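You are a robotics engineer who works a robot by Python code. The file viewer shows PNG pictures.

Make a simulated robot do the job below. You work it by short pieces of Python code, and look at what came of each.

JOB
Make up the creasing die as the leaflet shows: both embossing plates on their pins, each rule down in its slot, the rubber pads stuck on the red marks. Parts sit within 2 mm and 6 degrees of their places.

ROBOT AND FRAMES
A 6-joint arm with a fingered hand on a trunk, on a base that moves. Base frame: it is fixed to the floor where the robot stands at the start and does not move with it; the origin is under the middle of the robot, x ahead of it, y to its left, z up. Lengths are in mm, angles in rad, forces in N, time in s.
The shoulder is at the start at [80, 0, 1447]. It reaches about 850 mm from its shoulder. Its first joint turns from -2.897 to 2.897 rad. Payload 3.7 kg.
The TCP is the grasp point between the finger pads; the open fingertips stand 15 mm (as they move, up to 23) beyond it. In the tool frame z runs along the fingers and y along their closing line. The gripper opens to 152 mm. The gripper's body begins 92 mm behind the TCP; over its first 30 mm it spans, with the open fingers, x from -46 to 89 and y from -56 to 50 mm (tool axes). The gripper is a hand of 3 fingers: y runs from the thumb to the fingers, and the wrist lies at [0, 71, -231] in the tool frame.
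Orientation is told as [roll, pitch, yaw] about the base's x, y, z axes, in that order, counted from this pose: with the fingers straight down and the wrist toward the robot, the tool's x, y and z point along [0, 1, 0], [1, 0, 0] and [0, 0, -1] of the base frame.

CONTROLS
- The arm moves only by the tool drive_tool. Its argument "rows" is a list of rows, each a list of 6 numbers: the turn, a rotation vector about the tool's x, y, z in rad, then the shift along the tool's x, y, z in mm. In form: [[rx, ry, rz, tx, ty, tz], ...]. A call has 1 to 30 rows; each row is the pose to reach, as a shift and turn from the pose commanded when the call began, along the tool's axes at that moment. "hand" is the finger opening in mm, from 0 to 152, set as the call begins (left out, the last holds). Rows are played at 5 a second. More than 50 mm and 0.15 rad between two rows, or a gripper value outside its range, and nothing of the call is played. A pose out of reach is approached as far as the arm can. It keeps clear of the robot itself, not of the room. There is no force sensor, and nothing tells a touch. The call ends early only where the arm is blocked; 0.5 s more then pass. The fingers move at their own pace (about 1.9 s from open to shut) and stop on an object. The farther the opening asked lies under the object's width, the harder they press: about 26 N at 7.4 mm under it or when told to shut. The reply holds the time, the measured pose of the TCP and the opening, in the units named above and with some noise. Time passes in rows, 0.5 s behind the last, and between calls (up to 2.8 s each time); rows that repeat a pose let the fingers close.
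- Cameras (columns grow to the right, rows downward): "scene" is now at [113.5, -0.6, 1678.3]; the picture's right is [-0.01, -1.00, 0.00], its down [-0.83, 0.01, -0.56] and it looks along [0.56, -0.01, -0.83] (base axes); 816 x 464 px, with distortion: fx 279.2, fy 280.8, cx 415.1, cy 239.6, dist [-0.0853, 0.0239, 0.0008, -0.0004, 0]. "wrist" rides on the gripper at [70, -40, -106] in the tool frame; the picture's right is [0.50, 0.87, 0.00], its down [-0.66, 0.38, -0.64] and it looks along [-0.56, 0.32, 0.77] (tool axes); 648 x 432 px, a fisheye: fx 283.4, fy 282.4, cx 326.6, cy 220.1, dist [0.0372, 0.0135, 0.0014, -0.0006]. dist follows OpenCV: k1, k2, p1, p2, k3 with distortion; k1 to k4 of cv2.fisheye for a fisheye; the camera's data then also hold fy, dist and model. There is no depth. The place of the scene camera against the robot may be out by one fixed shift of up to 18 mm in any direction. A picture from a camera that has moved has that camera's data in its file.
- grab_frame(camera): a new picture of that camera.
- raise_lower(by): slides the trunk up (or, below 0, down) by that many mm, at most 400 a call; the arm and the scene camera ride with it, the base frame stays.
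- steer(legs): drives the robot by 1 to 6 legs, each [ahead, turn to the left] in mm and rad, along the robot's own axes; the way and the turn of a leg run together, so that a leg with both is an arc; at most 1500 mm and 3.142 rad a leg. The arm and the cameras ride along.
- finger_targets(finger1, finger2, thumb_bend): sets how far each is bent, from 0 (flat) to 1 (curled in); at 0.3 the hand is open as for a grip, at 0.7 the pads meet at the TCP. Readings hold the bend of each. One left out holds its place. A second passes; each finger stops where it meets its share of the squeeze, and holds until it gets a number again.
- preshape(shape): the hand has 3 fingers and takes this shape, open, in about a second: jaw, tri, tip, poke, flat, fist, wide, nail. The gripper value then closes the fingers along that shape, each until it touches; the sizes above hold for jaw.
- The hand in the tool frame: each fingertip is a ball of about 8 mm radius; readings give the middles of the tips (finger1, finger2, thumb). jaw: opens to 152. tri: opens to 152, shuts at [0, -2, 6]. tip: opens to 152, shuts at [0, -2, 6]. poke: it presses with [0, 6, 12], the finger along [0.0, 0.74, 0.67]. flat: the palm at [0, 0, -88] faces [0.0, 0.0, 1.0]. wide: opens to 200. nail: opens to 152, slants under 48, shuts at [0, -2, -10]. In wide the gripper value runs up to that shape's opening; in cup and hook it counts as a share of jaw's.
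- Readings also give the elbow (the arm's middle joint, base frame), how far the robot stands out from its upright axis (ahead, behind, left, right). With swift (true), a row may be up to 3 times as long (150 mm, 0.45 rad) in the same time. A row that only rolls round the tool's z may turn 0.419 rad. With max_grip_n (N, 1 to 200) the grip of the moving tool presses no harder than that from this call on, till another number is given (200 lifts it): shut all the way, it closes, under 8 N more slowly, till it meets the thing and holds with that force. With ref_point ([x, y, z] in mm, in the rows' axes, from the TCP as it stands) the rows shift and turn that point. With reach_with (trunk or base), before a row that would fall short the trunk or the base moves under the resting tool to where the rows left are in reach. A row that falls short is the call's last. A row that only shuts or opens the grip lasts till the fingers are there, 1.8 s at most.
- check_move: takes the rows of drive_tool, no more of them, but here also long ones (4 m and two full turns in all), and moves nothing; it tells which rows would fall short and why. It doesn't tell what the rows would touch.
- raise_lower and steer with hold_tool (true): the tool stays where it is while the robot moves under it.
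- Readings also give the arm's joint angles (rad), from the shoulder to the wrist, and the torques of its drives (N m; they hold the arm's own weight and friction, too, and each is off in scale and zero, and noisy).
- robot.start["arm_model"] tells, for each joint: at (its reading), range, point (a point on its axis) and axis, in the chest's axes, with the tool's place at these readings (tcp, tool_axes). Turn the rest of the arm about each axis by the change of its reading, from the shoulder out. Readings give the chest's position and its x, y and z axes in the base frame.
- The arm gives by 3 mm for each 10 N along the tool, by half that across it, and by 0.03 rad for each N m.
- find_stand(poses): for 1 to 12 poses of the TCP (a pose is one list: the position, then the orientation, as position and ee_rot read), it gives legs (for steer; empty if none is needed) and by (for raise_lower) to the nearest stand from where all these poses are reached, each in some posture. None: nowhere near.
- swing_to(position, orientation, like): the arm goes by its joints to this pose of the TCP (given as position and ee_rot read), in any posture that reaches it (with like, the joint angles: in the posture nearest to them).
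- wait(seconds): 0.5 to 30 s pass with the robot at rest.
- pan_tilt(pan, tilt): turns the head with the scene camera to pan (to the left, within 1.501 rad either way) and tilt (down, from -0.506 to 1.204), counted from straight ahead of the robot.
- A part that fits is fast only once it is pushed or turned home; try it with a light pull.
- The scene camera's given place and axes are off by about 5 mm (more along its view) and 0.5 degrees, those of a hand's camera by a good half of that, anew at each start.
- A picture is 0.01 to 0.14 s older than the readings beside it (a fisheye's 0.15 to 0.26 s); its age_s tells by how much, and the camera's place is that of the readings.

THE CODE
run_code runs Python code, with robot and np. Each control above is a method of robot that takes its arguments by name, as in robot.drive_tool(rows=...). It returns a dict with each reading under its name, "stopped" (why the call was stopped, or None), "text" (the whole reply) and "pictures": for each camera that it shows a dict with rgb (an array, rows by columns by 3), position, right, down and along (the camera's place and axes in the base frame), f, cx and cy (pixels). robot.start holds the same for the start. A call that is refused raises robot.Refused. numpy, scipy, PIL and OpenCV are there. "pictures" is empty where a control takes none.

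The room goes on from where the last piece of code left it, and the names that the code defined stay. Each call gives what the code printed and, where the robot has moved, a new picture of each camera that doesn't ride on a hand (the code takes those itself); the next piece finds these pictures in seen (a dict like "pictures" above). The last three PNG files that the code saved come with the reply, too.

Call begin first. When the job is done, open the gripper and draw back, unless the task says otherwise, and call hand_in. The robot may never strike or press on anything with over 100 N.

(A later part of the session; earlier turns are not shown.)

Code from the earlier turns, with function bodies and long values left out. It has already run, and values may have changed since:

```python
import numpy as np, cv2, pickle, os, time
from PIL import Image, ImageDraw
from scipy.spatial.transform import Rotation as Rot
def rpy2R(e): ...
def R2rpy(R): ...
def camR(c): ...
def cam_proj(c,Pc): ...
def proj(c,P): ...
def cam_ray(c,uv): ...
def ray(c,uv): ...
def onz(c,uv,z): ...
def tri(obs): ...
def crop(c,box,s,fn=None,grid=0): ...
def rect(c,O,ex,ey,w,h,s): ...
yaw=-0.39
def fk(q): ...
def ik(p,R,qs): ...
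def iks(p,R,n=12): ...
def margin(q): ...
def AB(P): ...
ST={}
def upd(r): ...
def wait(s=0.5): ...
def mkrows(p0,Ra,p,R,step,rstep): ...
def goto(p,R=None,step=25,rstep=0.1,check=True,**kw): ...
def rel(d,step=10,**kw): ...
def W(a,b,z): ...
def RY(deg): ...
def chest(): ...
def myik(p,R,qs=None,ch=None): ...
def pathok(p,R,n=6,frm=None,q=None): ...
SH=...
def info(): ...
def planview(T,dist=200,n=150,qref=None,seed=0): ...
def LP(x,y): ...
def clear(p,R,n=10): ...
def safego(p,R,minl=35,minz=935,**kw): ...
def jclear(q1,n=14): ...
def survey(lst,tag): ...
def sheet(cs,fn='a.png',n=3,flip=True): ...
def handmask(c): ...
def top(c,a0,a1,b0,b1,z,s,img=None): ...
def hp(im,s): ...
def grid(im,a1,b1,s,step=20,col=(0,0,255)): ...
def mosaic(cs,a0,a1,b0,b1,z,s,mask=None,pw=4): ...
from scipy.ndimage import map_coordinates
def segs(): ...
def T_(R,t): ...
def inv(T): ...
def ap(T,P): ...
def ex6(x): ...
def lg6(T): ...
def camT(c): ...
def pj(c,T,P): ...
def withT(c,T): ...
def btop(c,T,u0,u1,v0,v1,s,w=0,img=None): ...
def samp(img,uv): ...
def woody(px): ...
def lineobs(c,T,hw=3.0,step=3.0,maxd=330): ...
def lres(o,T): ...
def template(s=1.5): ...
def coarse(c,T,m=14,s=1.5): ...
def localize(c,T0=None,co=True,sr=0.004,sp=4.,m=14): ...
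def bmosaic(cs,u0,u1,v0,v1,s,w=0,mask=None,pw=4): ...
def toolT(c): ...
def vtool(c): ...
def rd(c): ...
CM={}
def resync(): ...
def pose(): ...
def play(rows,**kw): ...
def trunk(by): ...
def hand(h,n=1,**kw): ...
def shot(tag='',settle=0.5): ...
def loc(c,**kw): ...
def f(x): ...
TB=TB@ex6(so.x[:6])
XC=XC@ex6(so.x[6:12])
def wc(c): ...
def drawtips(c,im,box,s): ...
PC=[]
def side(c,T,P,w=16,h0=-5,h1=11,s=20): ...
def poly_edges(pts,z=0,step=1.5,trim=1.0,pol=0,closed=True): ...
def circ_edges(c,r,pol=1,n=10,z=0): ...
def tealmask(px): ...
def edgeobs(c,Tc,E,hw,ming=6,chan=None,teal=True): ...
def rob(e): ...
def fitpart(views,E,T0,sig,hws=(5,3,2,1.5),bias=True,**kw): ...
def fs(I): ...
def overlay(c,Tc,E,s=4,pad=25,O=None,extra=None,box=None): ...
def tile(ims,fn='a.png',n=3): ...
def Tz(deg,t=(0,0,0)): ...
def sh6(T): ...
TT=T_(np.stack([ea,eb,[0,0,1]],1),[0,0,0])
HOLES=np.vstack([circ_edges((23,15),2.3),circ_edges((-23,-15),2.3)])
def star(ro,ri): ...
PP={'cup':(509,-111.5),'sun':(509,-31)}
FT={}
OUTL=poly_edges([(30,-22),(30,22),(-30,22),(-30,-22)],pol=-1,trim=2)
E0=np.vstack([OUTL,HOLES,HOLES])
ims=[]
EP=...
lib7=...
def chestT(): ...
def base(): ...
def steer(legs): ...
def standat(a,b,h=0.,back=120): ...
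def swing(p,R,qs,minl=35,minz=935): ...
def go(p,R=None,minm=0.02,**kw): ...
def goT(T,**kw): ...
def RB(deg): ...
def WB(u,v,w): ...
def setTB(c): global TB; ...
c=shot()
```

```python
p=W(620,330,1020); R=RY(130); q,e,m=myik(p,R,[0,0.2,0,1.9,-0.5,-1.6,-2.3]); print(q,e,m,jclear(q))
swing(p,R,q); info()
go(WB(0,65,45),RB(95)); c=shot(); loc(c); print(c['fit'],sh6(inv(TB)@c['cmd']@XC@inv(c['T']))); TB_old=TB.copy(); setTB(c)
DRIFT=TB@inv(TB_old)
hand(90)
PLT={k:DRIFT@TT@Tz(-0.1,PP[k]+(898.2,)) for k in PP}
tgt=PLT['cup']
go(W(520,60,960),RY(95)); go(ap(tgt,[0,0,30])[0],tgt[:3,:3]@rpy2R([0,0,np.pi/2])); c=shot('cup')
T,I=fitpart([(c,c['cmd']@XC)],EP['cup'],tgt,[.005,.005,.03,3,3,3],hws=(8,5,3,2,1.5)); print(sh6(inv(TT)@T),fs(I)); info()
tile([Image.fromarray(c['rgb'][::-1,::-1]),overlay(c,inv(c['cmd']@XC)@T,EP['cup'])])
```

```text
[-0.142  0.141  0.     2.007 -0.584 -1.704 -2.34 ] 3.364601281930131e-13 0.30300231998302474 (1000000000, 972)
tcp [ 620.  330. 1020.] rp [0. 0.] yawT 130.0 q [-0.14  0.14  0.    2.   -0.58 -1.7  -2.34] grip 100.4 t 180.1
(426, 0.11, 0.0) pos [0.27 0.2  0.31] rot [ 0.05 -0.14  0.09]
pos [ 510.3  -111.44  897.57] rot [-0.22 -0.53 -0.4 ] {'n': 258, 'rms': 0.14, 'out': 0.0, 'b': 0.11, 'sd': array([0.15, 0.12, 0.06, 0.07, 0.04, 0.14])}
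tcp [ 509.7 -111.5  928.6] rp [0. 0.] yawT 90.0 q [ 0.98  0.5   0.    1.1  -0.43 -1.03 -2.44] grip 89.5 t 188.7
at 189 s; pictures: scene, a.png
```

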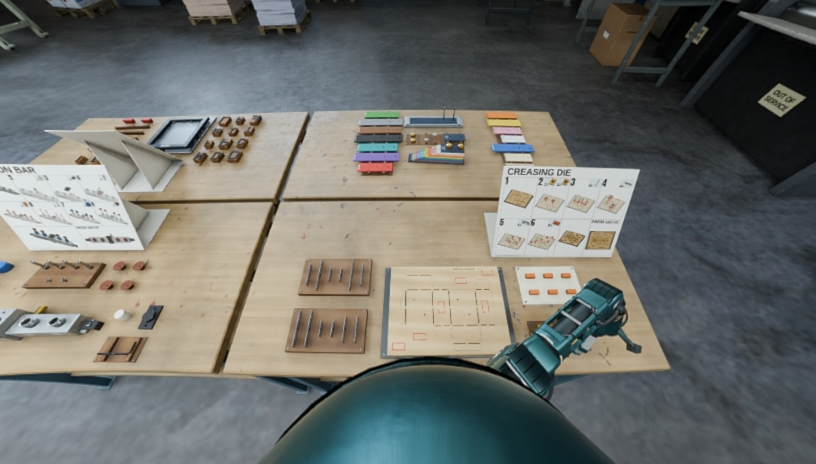

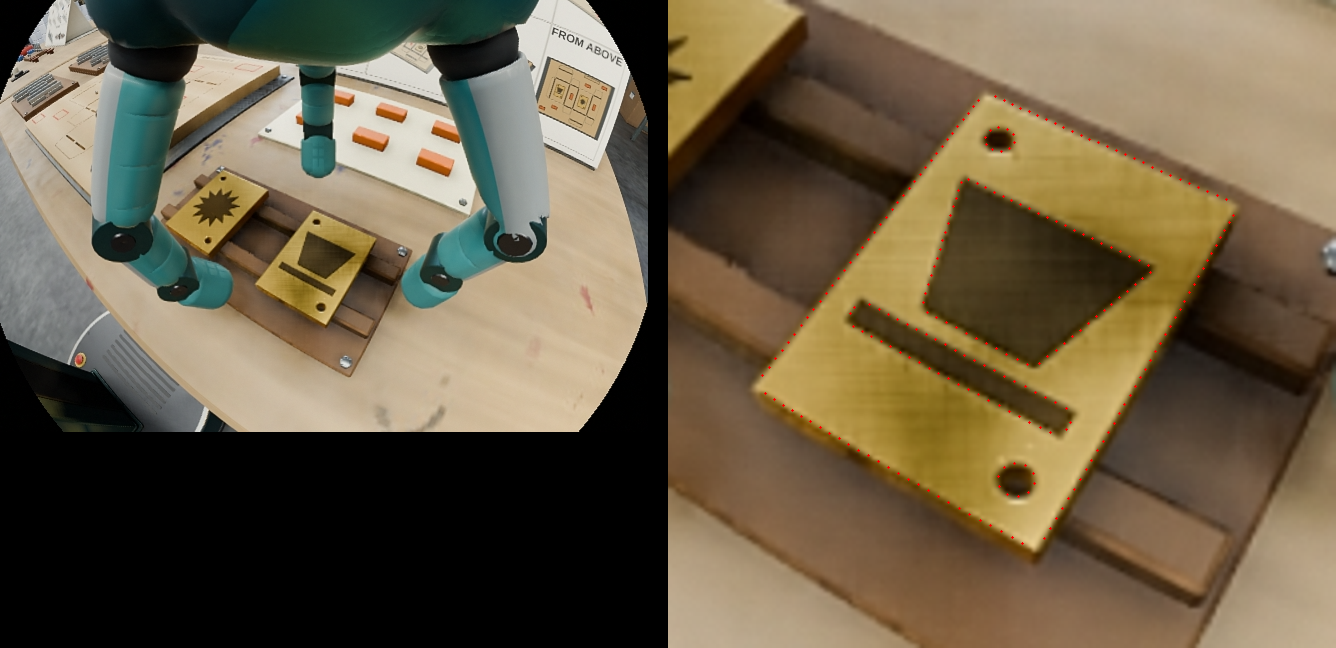

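```python
def level(T):
    y=np.arctan2(T[1,0],T[0,0]); return T_(Rot.from_rotvec([0,0,y]).as_matrix(),T[:3,3])
def seeplate(k,T0,tag=''):
    c=shot(tag); T,I=fitpart([(c,c['cmd']@XC)],EP[k],T0,[.004,.004,.03,3,3,3]); return c,T,I
G_PL=T_(rpy2R([0,0,np.pi/2]),[0,9.3,5.5])   # tool in plate
hand(78)
Tp=level(T); goT(Tp@T_(np.eye(3),[0,0,10])@G_PL,step=10)
c,T,I=seeplate('cup',Tp); print(sh6(inv(TT)@T),fs(I)); Tp=level(T)
goT(Tp@G_PL,step=5)
c,T,I=seeplate('cup',Tp); print(sh6(inv(TT)@T),fs(I)); print('tool in plate',sh6(inv(T)@c['cmd']),ST['fingertips'])
tile([overlay(c,inv(c['cmd']@XC)@T,EP['cup'],pad=60)])
```

```text
pos [ 509.11 -111.54  898.62] rot [-0.15 -0.31 -0.29] {'n': 255, 'rms': 0.2, 'out': 0.0, 'b': 0.17, 'sd': array([0.13, 0.1 , 0.06, 0.06, 0.03, 0.11])}
pos [ 509.26 -111.31  898.32] rot [-0.02 -0.06 -0.1 ] {'n': 258, 'rms': 0.26, 'out': 0.0, 'b': 0.21, 'sd': array([0.13, 0.09, 0.05, 0.06, 0.03, 0.11])}
tool in plate pos [-0.11  9.06  5.81] rot [179.98  -0.06 179.81] [[41.3, 23.6, 6.1], [-41.4, 23.2, 5.8], [-0.4, -47.4, 5.3]]
at 192 s; pictures: scene, a.png
```

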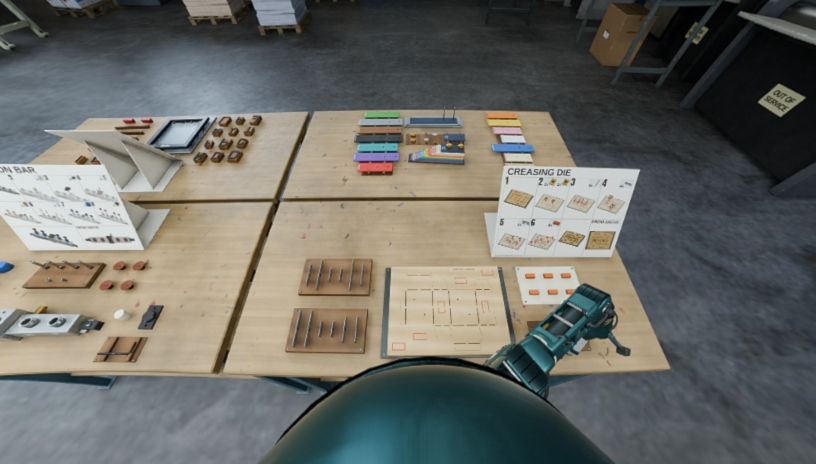

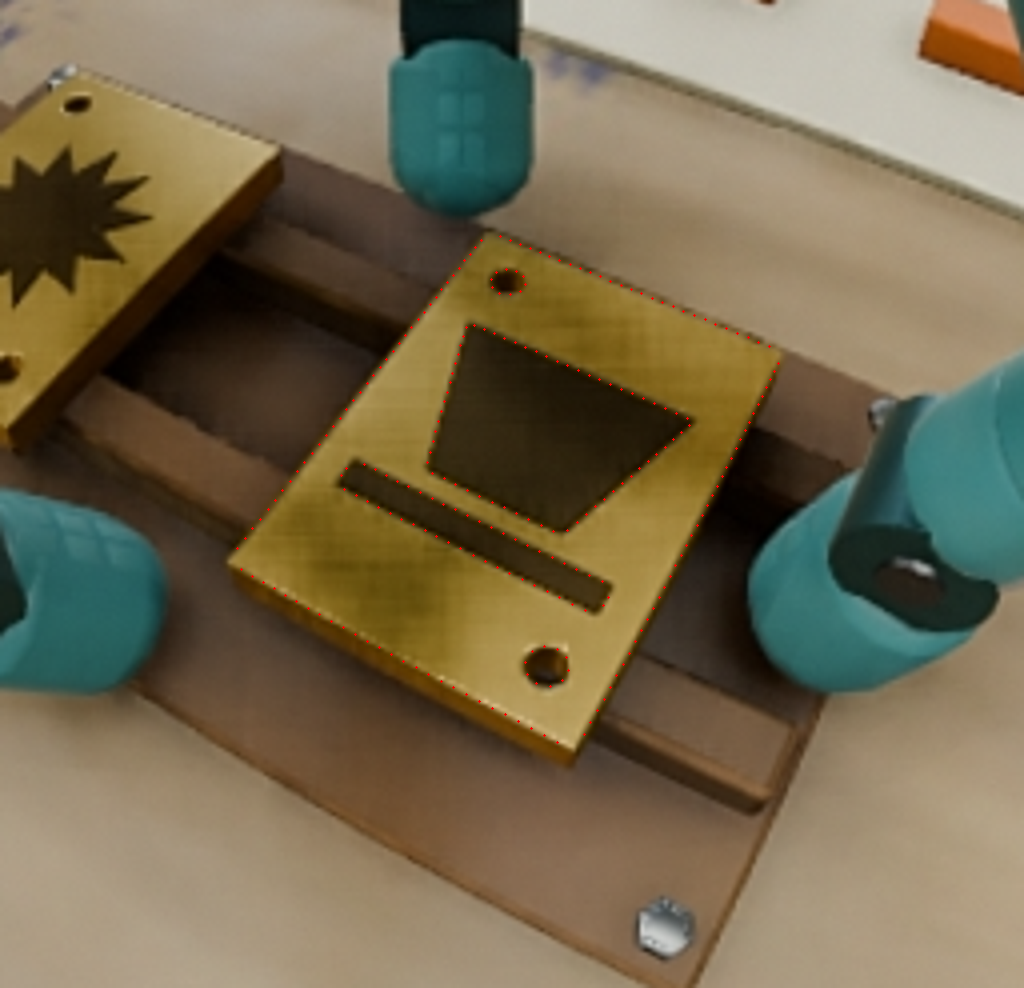

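```python
hand(66,max_grip_n=14); hand(56); wait(0.5)
c,T,I=seeplate('cup',Tp); print(sh6(inv(TT)@T),fs(I)); print('tool in plate',sh6(inv(T)@c['cmd']),ST['fingertips'],ST['grip_width'])
tile([overlay(c,inv(c['cmd']@XC)@T,EP['cup'],pad=60)])
```

```text
pos [ 507.06 -113.23  898.23] rot [-0.06 -0.48  2.55] {'n': 228, 'rms': 0.2, 'out': 0.0, 'b': 0.18, 'sd': array([0.13, 0.11, 0.06, 0.06, 0.03, 0.12])}
tool in plate pos [ 2.64 10.88  5.88] rot [179.97  -0.48 177.16] [[27.9, 16.3, 4.3], [-30.7, 17.6, 5.6], [0.1, -38.9, 5.2]] 57.2
at 196 s; pictures: scene, a.png
```

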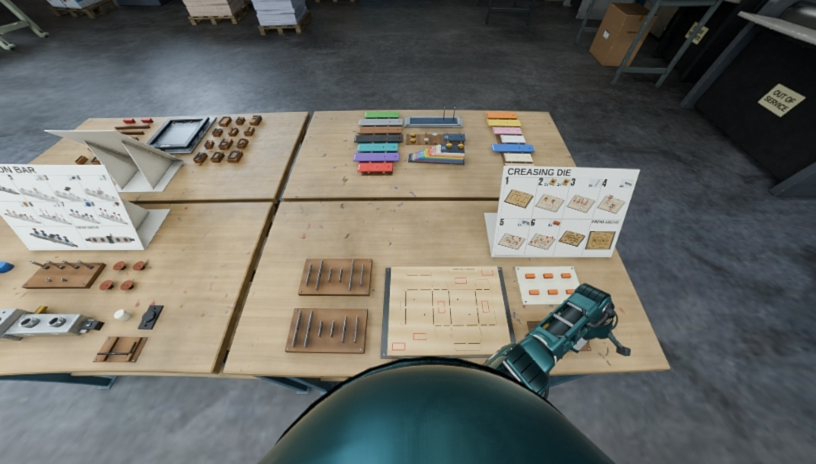

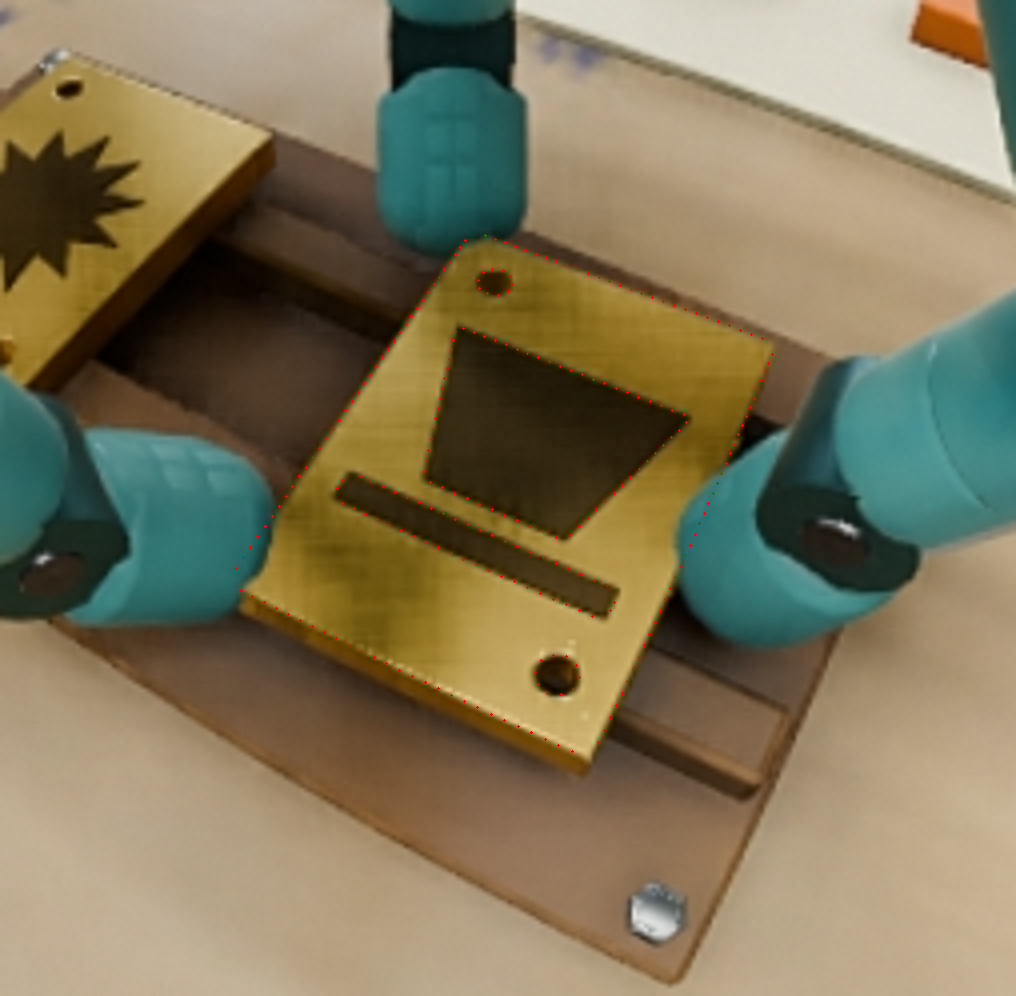

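```python
H=inv(c['cmd'])@T   # part in tool
def held(k,H,tag='',sig=[.02,.02,.03,2,2,2],settle=0.5):
    c=shot(tag,settle); H2,I=fitpart([(c,XC)],EP[k],H,sig); return c,H2,I
print(sh6(H))
rel([0,0,6],step=2); c,H1,I=held('cup',H); print(sh6(H1),fs(I),ST['fingertips'])
rel([0,0,24],step=5); c,H1,I=held('cup',H); print(sh6(H1),fs(I),ST['fingertips'])
wait(3); c,H1,I=held('cup',H); print(sh6(H1),fs(I),ST['fingertips'])
tile([overlay(c,inv(XC)@H1,EP['cup'],pad=60)])
```

```text
pos [  2.05 -11.     5.89] rot [179.94   0.48 177.16]
pos [  3.35 -11.08   4.99] rot [-179.13    0.7   177.14] {'n': 35, 'rms': 0.79, 'out': 0.2, 'b': -0.18, 'sd': array([0.6 , 0.42, 0.24, 0.22, 0.13, 0.4 ])} [[30.8, 18.2, 5.7], [-31.0, 18.1, 6.8], [-0.2, -36.4, 6.2]]
pos [  0.4  -11.35   9.07] rot [-179.51    0.92  179.36] {'n': 46, 'rms': 0.18, 'out': 0.11, 'b': 0.23, 'sd': array([0.48, 0.74, 0.28, 0.32, 0.17, 0.59])} [[30.8, 18.2, 5.7], [-31.0, 18.1, 6.8], [-0.2, -36.4, 6.2]]
pos [  0.26 -11.23   9.49] rot [-179.26    1.26  179.16] {'n': 48, 'rms': 0.29, 'out': 0.12, 'b': 0.29, 'sd': array([0.48, 0.73, 0.26, 0.31, 0.16, 0.58])} [[30.8, 18.2, 5.7], [-31.0, 18.1, 6.8], [-0.2, -36.4, 6.2]]
at 203 s; pictures: scene, a.png
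```

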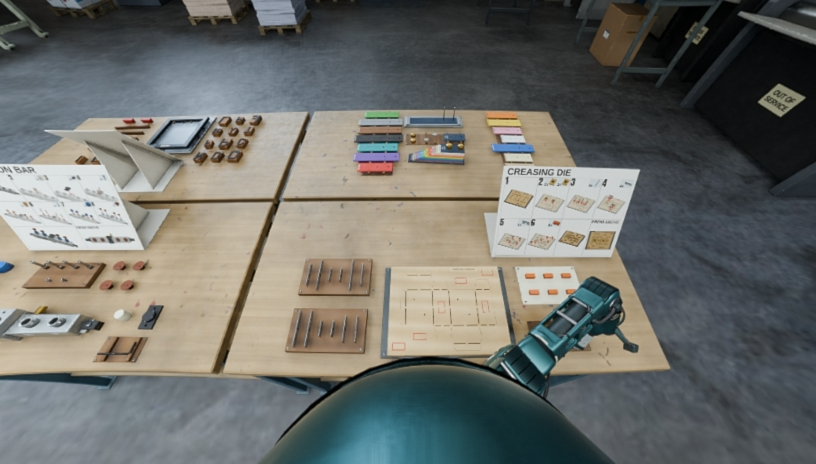

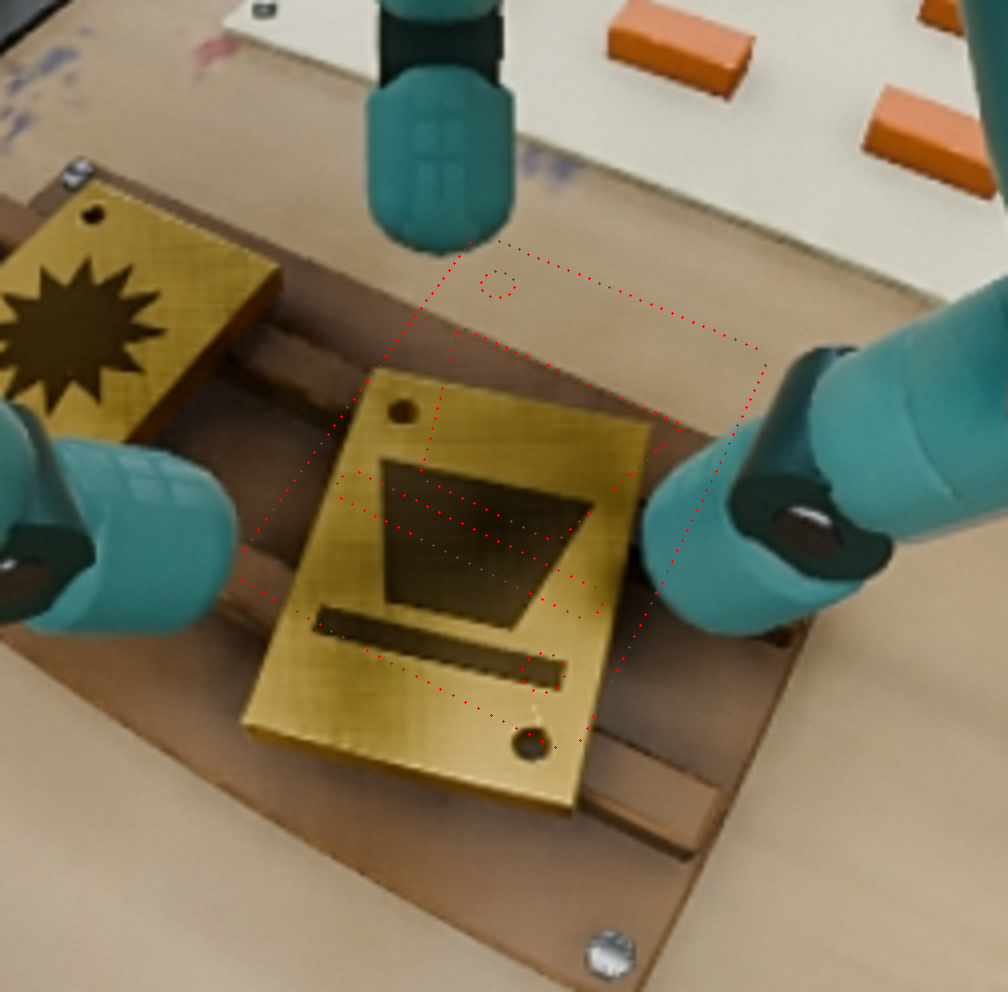

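```python
def search(c,E,T0,yaws,shifts,sig=[.004,.004,.05,3,3,1]):
    Tc=c['cmd']@XC; best=[]
    g=cv2.GaussianBlur(c['rgb'].astype(np.float32)@np.array([.35,.45,.2],np.float32),(0,0),1.5)
    for y in yaws:
        for du in shifts:
            for dv in shifts:
                T=T0@Tz(y,(du,dv,0)); Tq=inv(Tc)@T
                a=cam_proj(c,ap(Tq,E[:,:3]+E[:,6:9])); b=cam_proj(c,ap(Tq,E[:,:3]-E[:,6:9]))
                s=((map_coordinates(g,[a[:,1],a[:,0]],order=1)-map_coordinates(g,[b[:,1],b[:,0]],order=1))*E[:,9]).sum(); best.append((s,y,du,dv))
    s,y,du,dv=max(best)
    return fitpart([(c,Tc)],E,T0@Tz(y,(du,dv,0)),sig,hws=(4,3,2,1.5))
ims=[]
for c in SH[-3:-1]:
    T,I=search(c,EP['cup'],Tp,range(-4,26,3),np.arange(-14,14.1,2)); print(sh6(inv(TT)@T),fs(I),sh6(inv(T)@c['cmd'])); ims.append(overlay(c,inv(c['cmd']@XC)@T,EP['cup'],box=(200,60,460,280),s=3.5))
tile(ims)
for c in SH[-5:]: print(c['st']['fingertips'],c['st']['bend'],c['st']['grip_width'],c['st']['position'],c['st']['joint torques'])
```

```text
pos [ 504.32 -107.97  898.32] rot [-0.22 -0.31 15.19] {'n': 233, 'rms': 0.19, 'out': 0.0, 'b': 0.19, 'sd': array([0.14, 0.11, 0.06, 0.06, 0.02, 0.12])} pos [ 6.23  4.22 11.79] rot [179.87  -0.36 164.52]
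pos [ 504.58 -108.26  898.72] rot [ 0.   -0.48 15.21] {'n': 251, 'rms': 0.2, 'out': 0.0, 'b': 0.09, 'sd': array([0.16, 0.11, 0.06, 0.06, 0.02, 0.13])} pos [ 6.3   4.61 35.36] rot [-179.87   -0.46  164.5 ]
[[41.3, 23.6, 6.1], [-41.4, 23.2, 5.8], [-0.4, -47.4, 5.3]] [0.5, 0.5, 0.5] 78.2 [431.7, -287.9, 903.9] [-0.64, 12.91, 0.53, 5.47, -0.37, 0.24, -0.11]
[[27.9, 16.3, 4.3], [-30.7, 17.6, 5.6], [0.1, -38.9, 5.2]] [0.57, 0.56, 0.54] 57.2 [431.7, -288.0, 904.1] [-0.61, 12.81, 0.68, 5.07, -0.27, 0.14, -0.12]
[[30.8, 18.2, 5.7], [-31.0, 18.1, 6.8], [-0.2, -36.4, 6.2]] [0.56, 0.56, 0.56] 54.7 [432.9, -288.0, 910.2] [-0.62, 13.68, 0.63, 5.25, -0.37, 0.27, -0.12]
[[30.8, 18.2, 5.7], [-31.0, 18.1, 6.8], [-0.2, -36.4, 6.2]] [0.56, 0.56, 0.55] 55.9 [432.6, -288.8, 934.4] [-0.63, 13.59, 0.63, 5.34, -0.38, 0.29, -0.11]
[[30.8, 18.2, 5.7], [-31.0, 18.1, 6.8], [-0.2, -36.4, 6.2]] [0.56, 0.56, 0.55] 55.9 [432.6, -288.8, 934.4] [-0.63, 13.36, 0.69, 5.43, -0.37, 0.28, -0.12]
at 203 s; pictures: a.png
```

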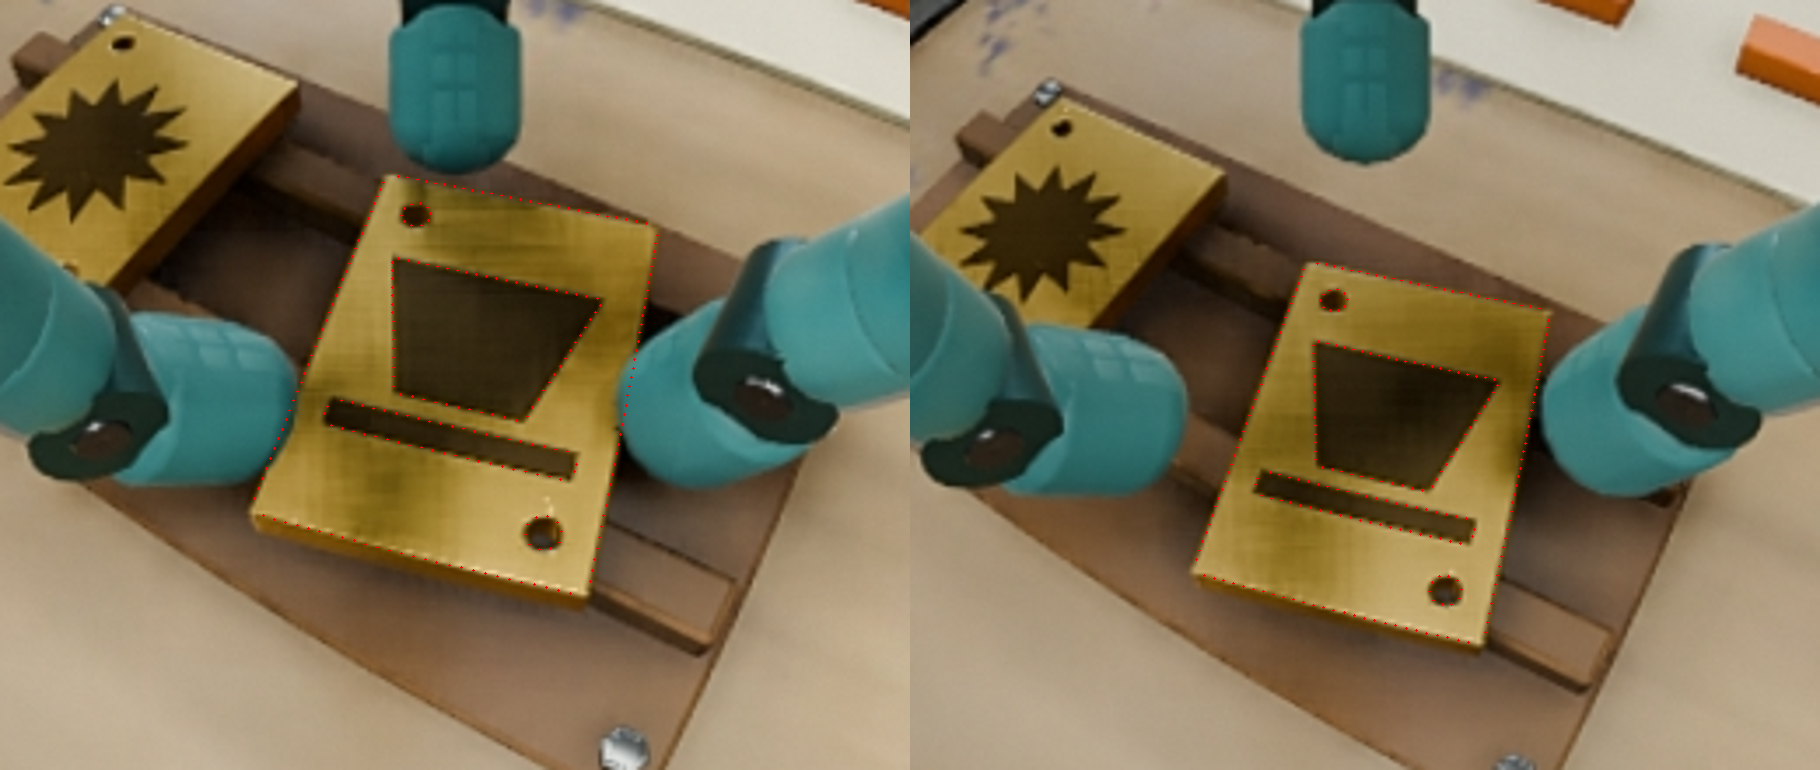

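```python
Tp=level(T)
G_PL=T_(rpy2R([0,0,np.radians(60)]),[3.6,0,7.0])
hand(70)
goT(Tp@T_(np.eye(3),[0,0,14])@G_PL,step=8)
c,T,I=seeplate('cup',Tp); print(sh6(inv(TT)@T),fs(I)); Tp=level(T)
goT(Tp@G_PL,step=4)
c,T,I=seeplate('cup',Tp); print(sh6(inv(TT)@T),fs(I)); print('tool in plate',sh6(inv(T)@c['cmd']),ST['fingertips'])
ims=[overlay(c,inv(c['cmd']@XC)@T,EP['cup'],box=(200,80,460,290),s=3)]
for h in (56,51,47,42):
    hand(h,max_grip_n=22); c,T,I=seeplate('cup',level(T)); P=inv(T)@c['cmd']
    print(h,ST['grip_width'],'tool in plate',sh6(P),I['n'],I['rms'],'tips in plate',np.round(ap(P,ST['fingertips']),1).tolist())
    ims.append(overlay(c,inv(c['cmd']@XC)@T,EP['cup'],box=(200,80,460,290),s=3))
tile([ims[0],ims[-1]])
```

```text
pos [ 504.48 -109.14  898.38] rot [ 0.09 -0.23 15.2 ] {'n': 257, 'rms': 0.31, 'out': 0.0, 'b': 0.17, 'sd': array([0.15, 0.1 , 0.06, 0.06, 0.02, 0.11])}
pos [ 505.23 -108.63  896.58] rot [ 0.25 -0.46 15.23] {'n': 253, 'rms': 0.24, 'out': 0.0, 'b': 0.06, 'sd': array([0.14, 0.09, 0.06, 0.06, 0.02, 0.09])}
tool in plate pos [ 2.81 -0.26  8.78] rot [-179.55   -0.27  149.97] [[36.9, 21.3, 6.2], [-37.5, 22.3, 5.1], [0.3, -43.4, 5.9]]
56 53.2 tool in plate pos [ 2.29 -0.53  9.57] rot [-179.99    0.07  150.72] 72 0.16 tips in plate [[-14.2, 27.5, 4.6], [32.1, -0.2, 5.0], [-13.6, -29.2, 5.2]]
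51 49.0 tool in plate pos [3.8  0.12 8.56] rot [-179.84   -0.18  150.69] 73 0.17 tips in plate [[-12.9, 28.6, 2.6], [35.3, 1.0, 1.9], [-12.5, -29.1, 2.2]]
47 47.8 tool in plate pos [ 3.25  0.01 10.42] rot [179.96  -0.19 150.63] 71 0.24 tips in plate [[-12.4, 27.1, 4.4], [29.0, 1.4, 7.1], [-11.8, -27.3, 4.5]]
42 48.0 tool in plate pos [3.65 0.24 8.86] rot [-179.91   -0.18  150.7 ] 73 0.19 tips in plate [[-11.9, 28.0, 4.2], [29.4, 1.6, 5.5], [-11.4, -27.1, 3.0]]
at 213 s; pictures: scene, a.png
```

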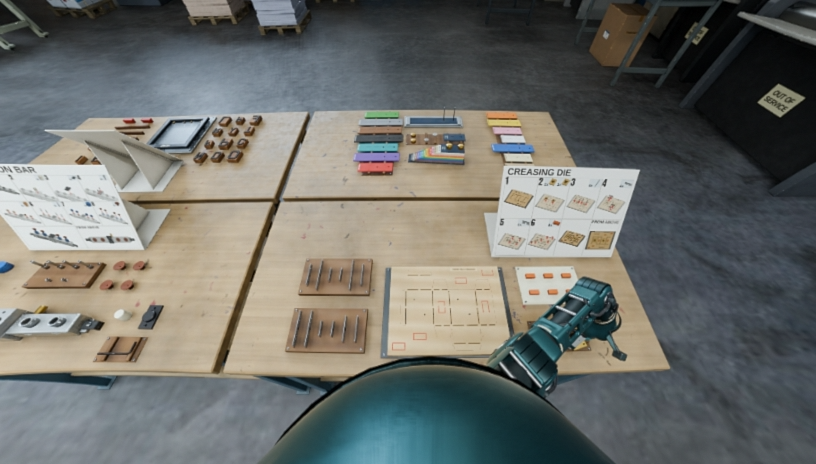

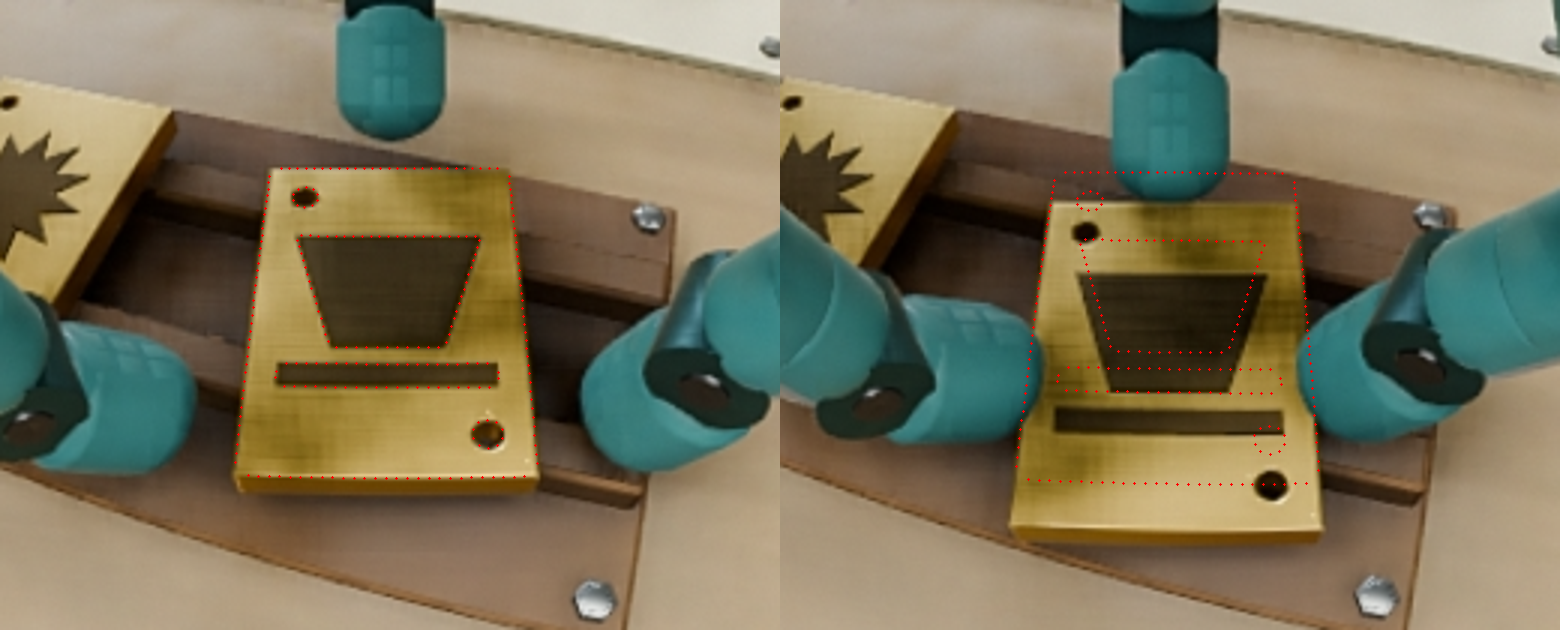

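```python
for c in SH[-5:]:
    T,I=search(c,EP['cup'],Tp,range(-3,4,3),np.arange(-12,12.1,1.5),sig=[.03,.03,.05,3,3,2]); P=inv(T)@c['cmd']
    print(c['st']['grip_width'],'tool in plate',sh6(P),I['n'],I['rms'],'tips in plate',np.round(ap(P,c['st']['fingertips']),1).tolist(),c['st']['fingertips'],c['st']['bend'],c['st']['joint torques'][1:4:2])
```

```text
69.9 tool in plate pos [ 2.79 -0.23  8.84] rot [-179.36   -0.26  149.93] 253 0.21 tips in plate [[-18.5, 36.7, 2.6], [46.4, 0.2, 3.3], [-19.3, -37.7, 3.4]] [[36.9, 21.3, 6.2], [-37.5, 22.3, 5.1], [0.3, -43.4, 5.9]] [0.52, 0.52, 0.52] [12.46, 4.54]
53.2 tool in plate pos [11.92 -0.44  8.99] rot [-179.49   -0.27  150.73] 246 0.18 tips in plate [[-4.6, 27.6, 4.1], [41.7, -0.1, 4.1], [-4.0, -29.2, 4.9]] [[28.1, 16.4, 4.9], [-25.8, 14.9, 4.6], [-0.2, -32.8, 4.4]] [0.58, 0.59, 0.56] [12.52, 4.62]
49.0 tool in plate pos [10.87  0.04  8.9 ] rot [179.92  -0.74 150.7 ] 234 0.17 tips in plate [[-5.9, 28.6, 3.3], [42.4, 1.0, 2.1], [-5.5, -29.2, 2.4]] [[28.5, 16.7, 6.0], [-27.1, 16.2, 6.5], [-0.1, -33.5, 6.5]] [0.57, 0.58, 0.58] [11.84, 4.32]
47.8 tool in plate pos [10.8   0.1   8.79] rot [-179.8    -0.29  150.68] 222 0.2 tips in plate [[-4.9, 27.1, 2.8], [36.5, 1.5, 5.3], [-4.3, -27.3, 3.0]] [[26.9, 15.9, 6.1], [-21.8, 13.8, 3.3], [-0.3, -31.2, 5.9]] [0.58, 0.62, 0.57] [12.97, 3.94]
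48.0 tool in plate pos [10.71  0.2   9.01] rot [-179.91   -0.61  150.71] 222 0.17 tips in plate [[-4.9, 28.0, 4.6], [36.4, 1.6, 5.5], [-4.4, -27.1, 3.2]] [[27.1, 16.6, 4.7], [-21.8, 13.8, 3.3], [-0.3, -31.2, 5.9]] [0.58, 0.62, 0.57] [12.53, 4.36]
at 213 s; pictures: none, as the robot has not moved
```

```python
print(sh6(inv(TT)@T))
H=inv(SH[-1]['cmd'])@T
hand(45,max_grip_n=12)
Tgoal=TT@Tz(0,(513,-111,0)); Tgoal[2,3]=T[2,3]+2.0
Tt=Tgoal@inv(level(T))@CM['T']
goT(Tt,step=2.5,rstep=0.03)
c=shot(); T,I=search(c,EP['cup'],level(c['cmd']@H),range(-6,16,3),np.arange(-15,15.1,1.5),sig=[.03,.03,.05,3,3,2]); P=inv(T)@c['cmd']
print(sh6(inv(TT)@T)); print(c['st']['grip_width'],'tool in plate',sh6(P),I['n'],I['rms'],'tips in plate',np.round(ap(P,c['st']['fingertips']),1).tolist())
tile([overlay(c,inv(c['cmd']@XC)@T,EP['cup'],box=(200,80,460,290),s=4)])
```

```text
pos [ 497.74 -111.08  896.27] rot [-0.22 -0.57 14.49]
pos [ 511.4  -111.29  896.32] rot [ 0.56 -0.7   2.82]
46.7 tool in plate pos [12.36  0.03 10.91] rot [-179.15   -0.3   147.88] 211 0.29 tips in plate [[-1.4, 26.2, 5.5], [38.1, 0.1, 7.3], [-3.3, -25.3, 6.7]]
at 216 s; pictures: scene, a.png
```

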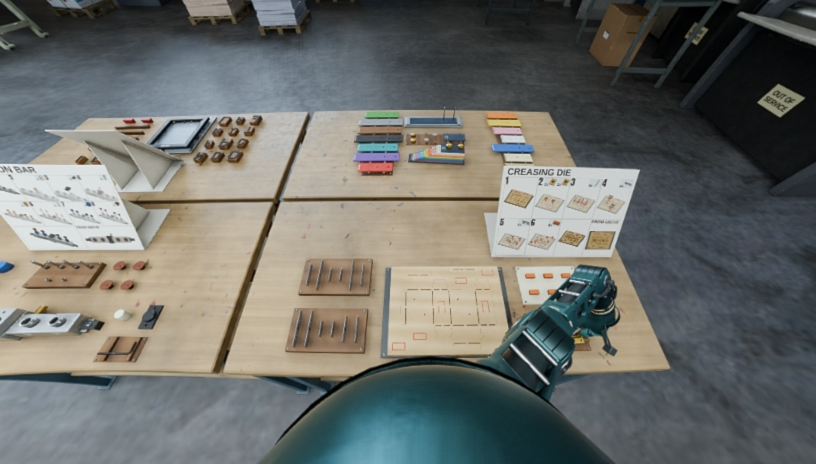

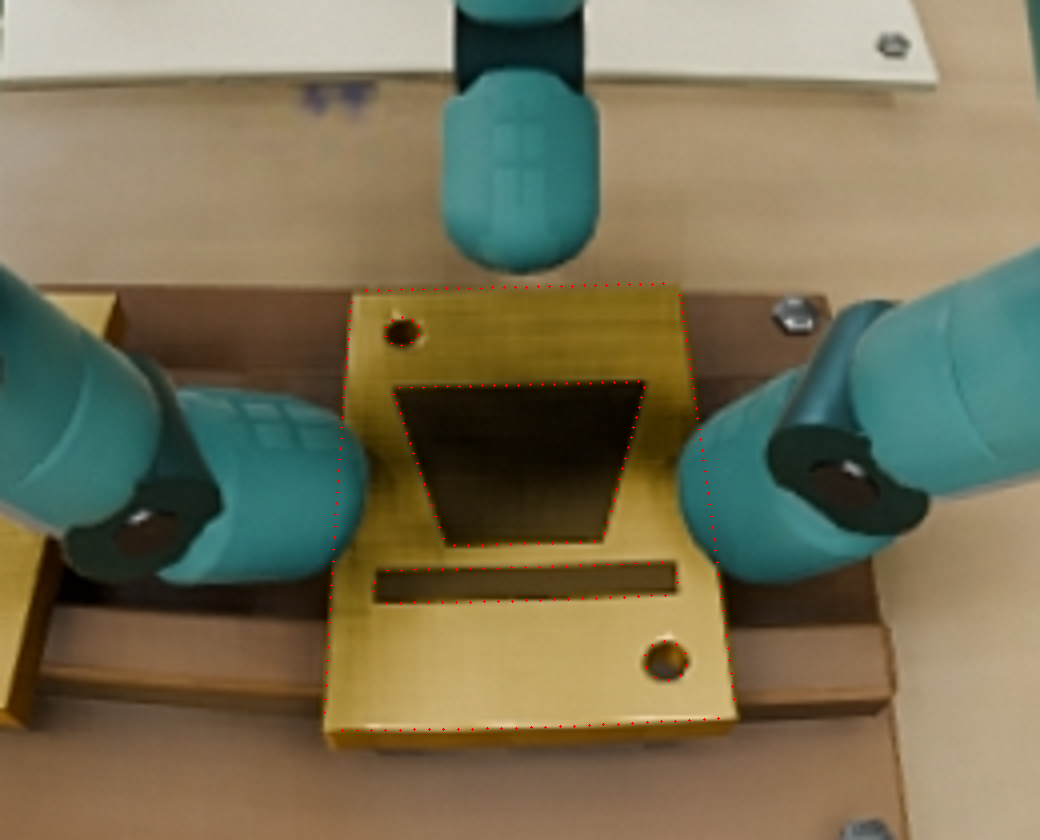

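```python
def bend(r): return float(0.3+(84-r)/190)
def fing(r1=None,r2=None,rt=None):
    kw={k:bend(v) for k,v in (('finger1',r1),('finger2',r2),('thumb_bend',rt)) if v is not None}
    return upd(robot.finger_targets(**kw))
def rep(k,Tp,tag=''):
    c=shot(tag); T,I=search(c,EP[k],level(Tp),range(-3,4,3),np.arange(-6,6.1,1.5),sig=[.03,.03,.05,3,3,2]); P=inv(T)@c['cmd']
    print(tag,sh6(inv(TT)@T),'| tool in plate',sh6(P),I['n'],I['rms'],'tips',np.round(ap(P,c['st']['fingertips']),1).tolist(),c['st']['grip_width'])
    return c,T
hand(62); c,T=rep('cup',T,'open')
G_PL=T_(rpy2R([0,0,np.radians(60)]),[12.5,0,5.5])
Tp=level(T); goT(Tp@T_(np.eye(3),[0,0,4])@G_PL,step=3); c,T=rep('cup',T,'above')
Tp=level(T); goT(Tp@G_PL,step=2); c,T=rep('cup',T,'down')
tile([overlay(c,inv(c['cmd']@XC)@T,EP['cup'],box=(200,80,460,290),s=4)])
```

```text
open pos [ 510.35 -111.21  898.55] rot [ 0.19 -0.58  2.72] | tool in plate pos [13.36 -0.15  8.7 ] rot [-179.53   -0.39  147.99] 237 0.22 tips [[-5.5, 35.2, 2.2], [52.8, -0.9, 2.3], [-7.3, -33.2, 2.5]] 62.1
above pos [ 510.91 -111.71  897.52] rot [ 0.23 -0.46  2.73] | tool in plate pos [12.05  0.56 10.43] rot [-179.58   -0.28  149.98] 235 0.22 tips [[-8.0, 35.2, 3.9], [51.5, 1.2, 4.1], [-7.5, -33.1, 4.2]] 62.1
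down pos [ 509.97 -111.66  897.56] rot [ 0.12 -0.57  2.84] | tool in plate pos [13.49 -0.11  5.33] rot [-179.61   -0.43  149.89] 242 0.24 tips [[-6.6, 33.5, -2.0], [52.9, 0.4, -1.1], [-6.1, -33.8, -0.9]] 61.2
at 221 s; pictures: scene, a.png
```

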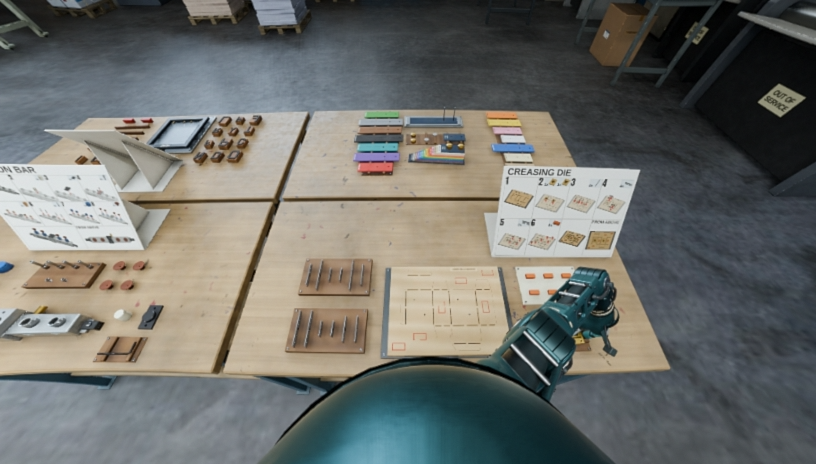

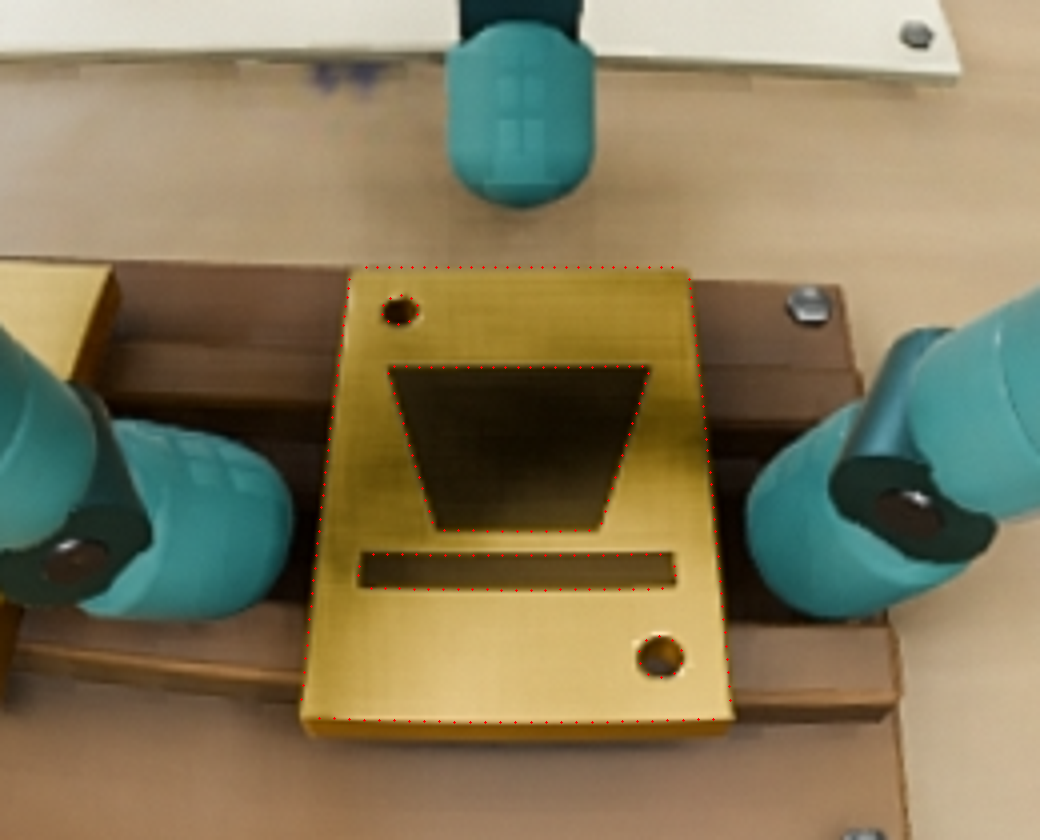

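```python
hand(62,max_grip_n=22)
fing(35.5,27,35.5); c,T=rep('cup',T,'near'); print(ST['fingertips'],ST['bend'])
fing(25,None,25); c,T=rep('cup',T,'pair'); print(ST['fingertips'],ST['bend'])
tile([overlay(c,inv(c['cmd']@XC)@T,EP['cup'],box=(200,80,460,290),s=4)])
```

```text
near pos [ 510.77 -111.1   897.79] rot [ 0.24 -0.07  2.95] | tool in plate pos [12.62 -0.64  5.22] rot [-179.76    0.06  149.79] 231 0.26 tips [[-4.0, 28.4, -1.9], [40.0, -0.3, -0.5], [-5.7, -32.5, -0.4]] 46.3
[[29.0, 16.7, 7.0], [-23.5, 14.1, 5.7], [-0.2, -36.7, 5.8]] [0.56, 0.6, 0.55]
pair pos [ 512.14 -102.15  898.92] rot [-5.5  -0.07 13.75] | tool in plate pos [  8.81 -11.72   2.98] rot [175.89  -3.66 139.12] 220 0.27 tips [[-4.6, 26.3, -2.2], [37.3, -16.7, -4.7], [-6.0, -28.1, -2.6]] 40.2
[[34.6, 19.4, 8.8], [-25.3, 14.4, 7.1], [0.1, -22.4, 4.0]] [0.52, 0.59, 0.61]
at 225 s; pictures: scene, a.png
```

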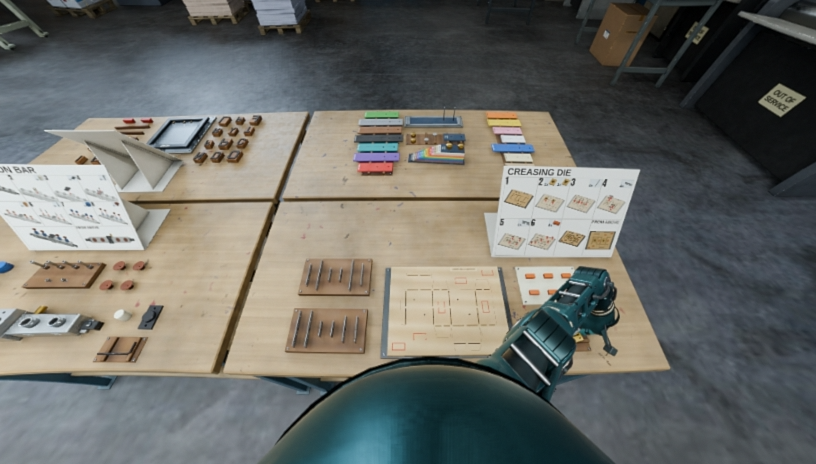

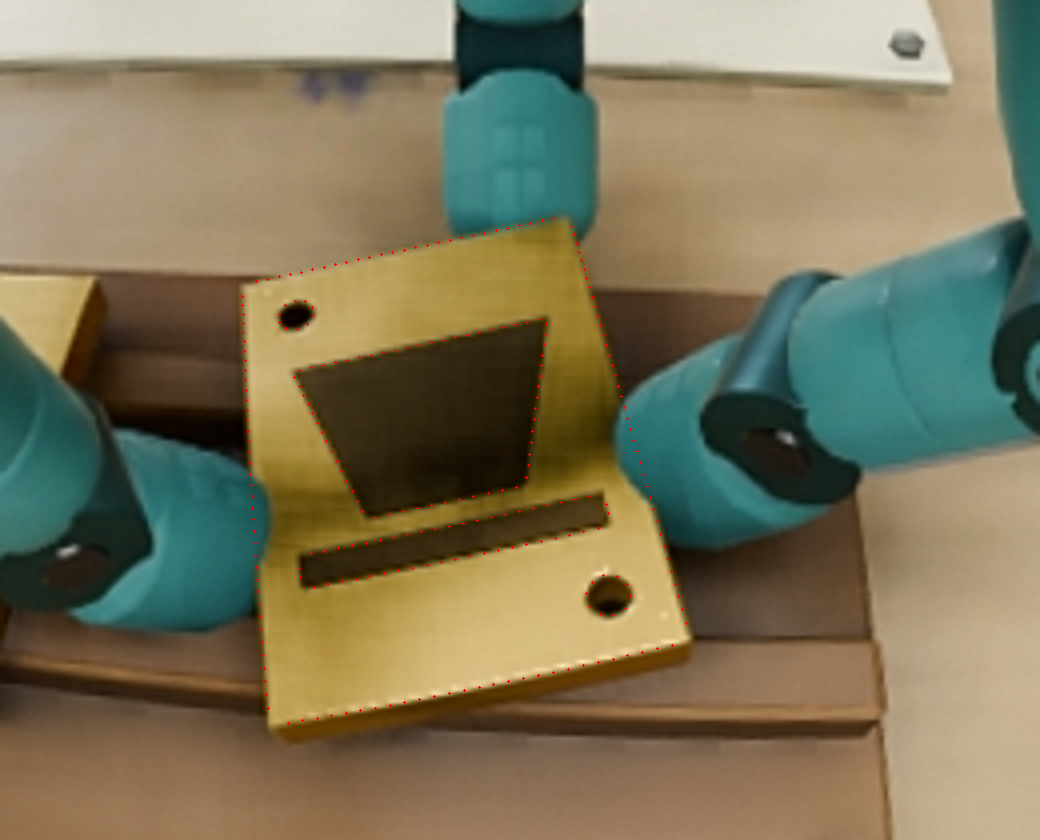

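```python
H=inv(c['cmd'])@T; print(sh6(H))
rel([0,0,3],step=1.5); c,H1,I=held('cup',H); print(sh6(H1),fs(I),ST['fingertips'])
if I['n']>180:
    Tn=CM['T']@H1; Tgoal=TT@Tz(0,(510,-111,Tn[2,3]))
    goT(Tgoal@inv(level(Tn))@CM['T'],step=3,rstep=0.04)
    c,H1,I=held('cup',H1); print(sh6(H1),fs(I),ST['fingertips']); print(sh6(inv(TT)@c['cmd']@H1))
tile([overlay(c,inv(XC)@H1,EP['cup'],box=(200,80,460,290),s=4)])
```

```text
pos [14.11  2.81  4.1 ] rot [174.5    0.07 138.98]
pos [14.26  2.98  4.54] rot [172.84  -0.47 138.96] {'n': 219, 'rms': 0.28, 'out': 0.0, 'b': 0.16, 'sd': array([0.18, 0.1 , 0.06, 0.06, 0.02, 0.11])} [[34.6, 19.4, 8.8], [-25.3, 14.4, 7.1], [0.1, -22.4, 4.0]]
Traceback (most recent call last):
  File "code42", line 6, in <module>
    goT(Tgoal@inv(level(Tn))@CM['T'],step=3,rstep=0.04)
    ~~~^^^^^^^^^^^^^^^^^^^^^^^^^^^^^^^^^^^^^^^^^^^^^^^^
Exception: path (np.False_, np.float64(0.2), np.float64(0.24), array([ 0.921,  0.888,  0.   ,  0.236, -0.782, -1.1  , -1.415]))
at 226 s; pictures: scene
```

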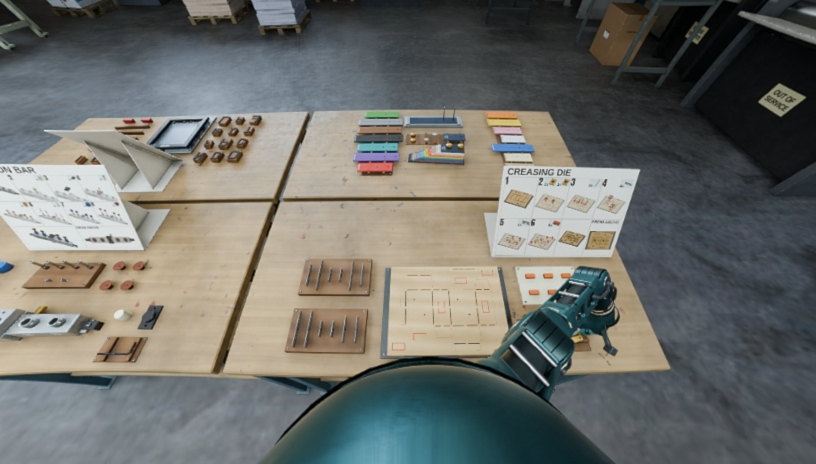

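```python
def trunk_hold(by):
    r=upd(robot.raise_lower(by=float(by),hold_tool=True)); wait(0.5)
    if r['stopped']: resync()
    print('after trunk',np.round(np.array(ST['position'])-CM['T'][:3,3],1),ST['chest position'][2],np.round(ST['joint angles'],2))
rel([0,0,4],step=2)
trunk_hold(-45)
c,H1,I=held('cup',H1); print(sh6(H1),fs(I),ST['fingertips'])
Tn=CM['T']@H1; Tgoal=TT@Tz(0,(510,-112,Tn[2,3]))
goT(Tgoal@inv(level(Tn))@CM['T'],step=3,rstep=0.04)
c,H1,I=held('cup',H1); print(sh6(H1),fs(I),ST['fingertips']); print(sh6(inv(TT)@c['cmd']@H1))
Ts,I=fitpart([(c,c['cmd']@XC)],EP['sun'],PLT['sun'],[.004,.004,.03,3,3,3]); print('sun',sh6(inv(TT)@Ts),fs(I))
tile([overlay(c,inv(XC)@H1,EP['cup'],box=(140,60,500,290),s=3)])
```

```text
after trunk [ 0.4 -0.8  0.7] 1427.4 [ 0.91  0.62  0.    0.98 -0.65 -1.32 -1.93]
pos [14.38  3.45  4.87] rot [171.89  -1.78 138.65] {'n': 221, 'rms': 0.25, 'out': 0.0, 'b': 0.16, 'sd': array([0.17, 0.1 , 0.06, 0.07, 0.02, 0.11])} [[35.5, 20.4, 8.3], [-25.3, 14.4, 7.1], [0.1, -21.1, 3.8]]
pos [14.44  3.63  5.78] rot [171.98  -8.4  139.38] {'n': 221, 'rms': 0.28, 'out': 0.0, 'b': 0.16, 'sd': array([0.15, 0.09, 0.05, 0.07, 0.02, 0.11])} [[35.5, 20.4, 8.3], [-24.8, 13.6, 5.9], [0.0, -20.5, 2.6]]
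pos [ 510.07 -111.82  904.24] rot [-8.02  8.4  -0.73]
sun pos [509.2  -30.9  897.43] rot [ 0.1  -0.09 -0.43] {'n': 160, 'rms': 0.18, 'out': 0.01, 'b': 0.1, 'sd': array([0.12, 0.13, 0.08, 0.09, 0.12, 0.18])}
at 232 s; pictures: scene, a.png
```

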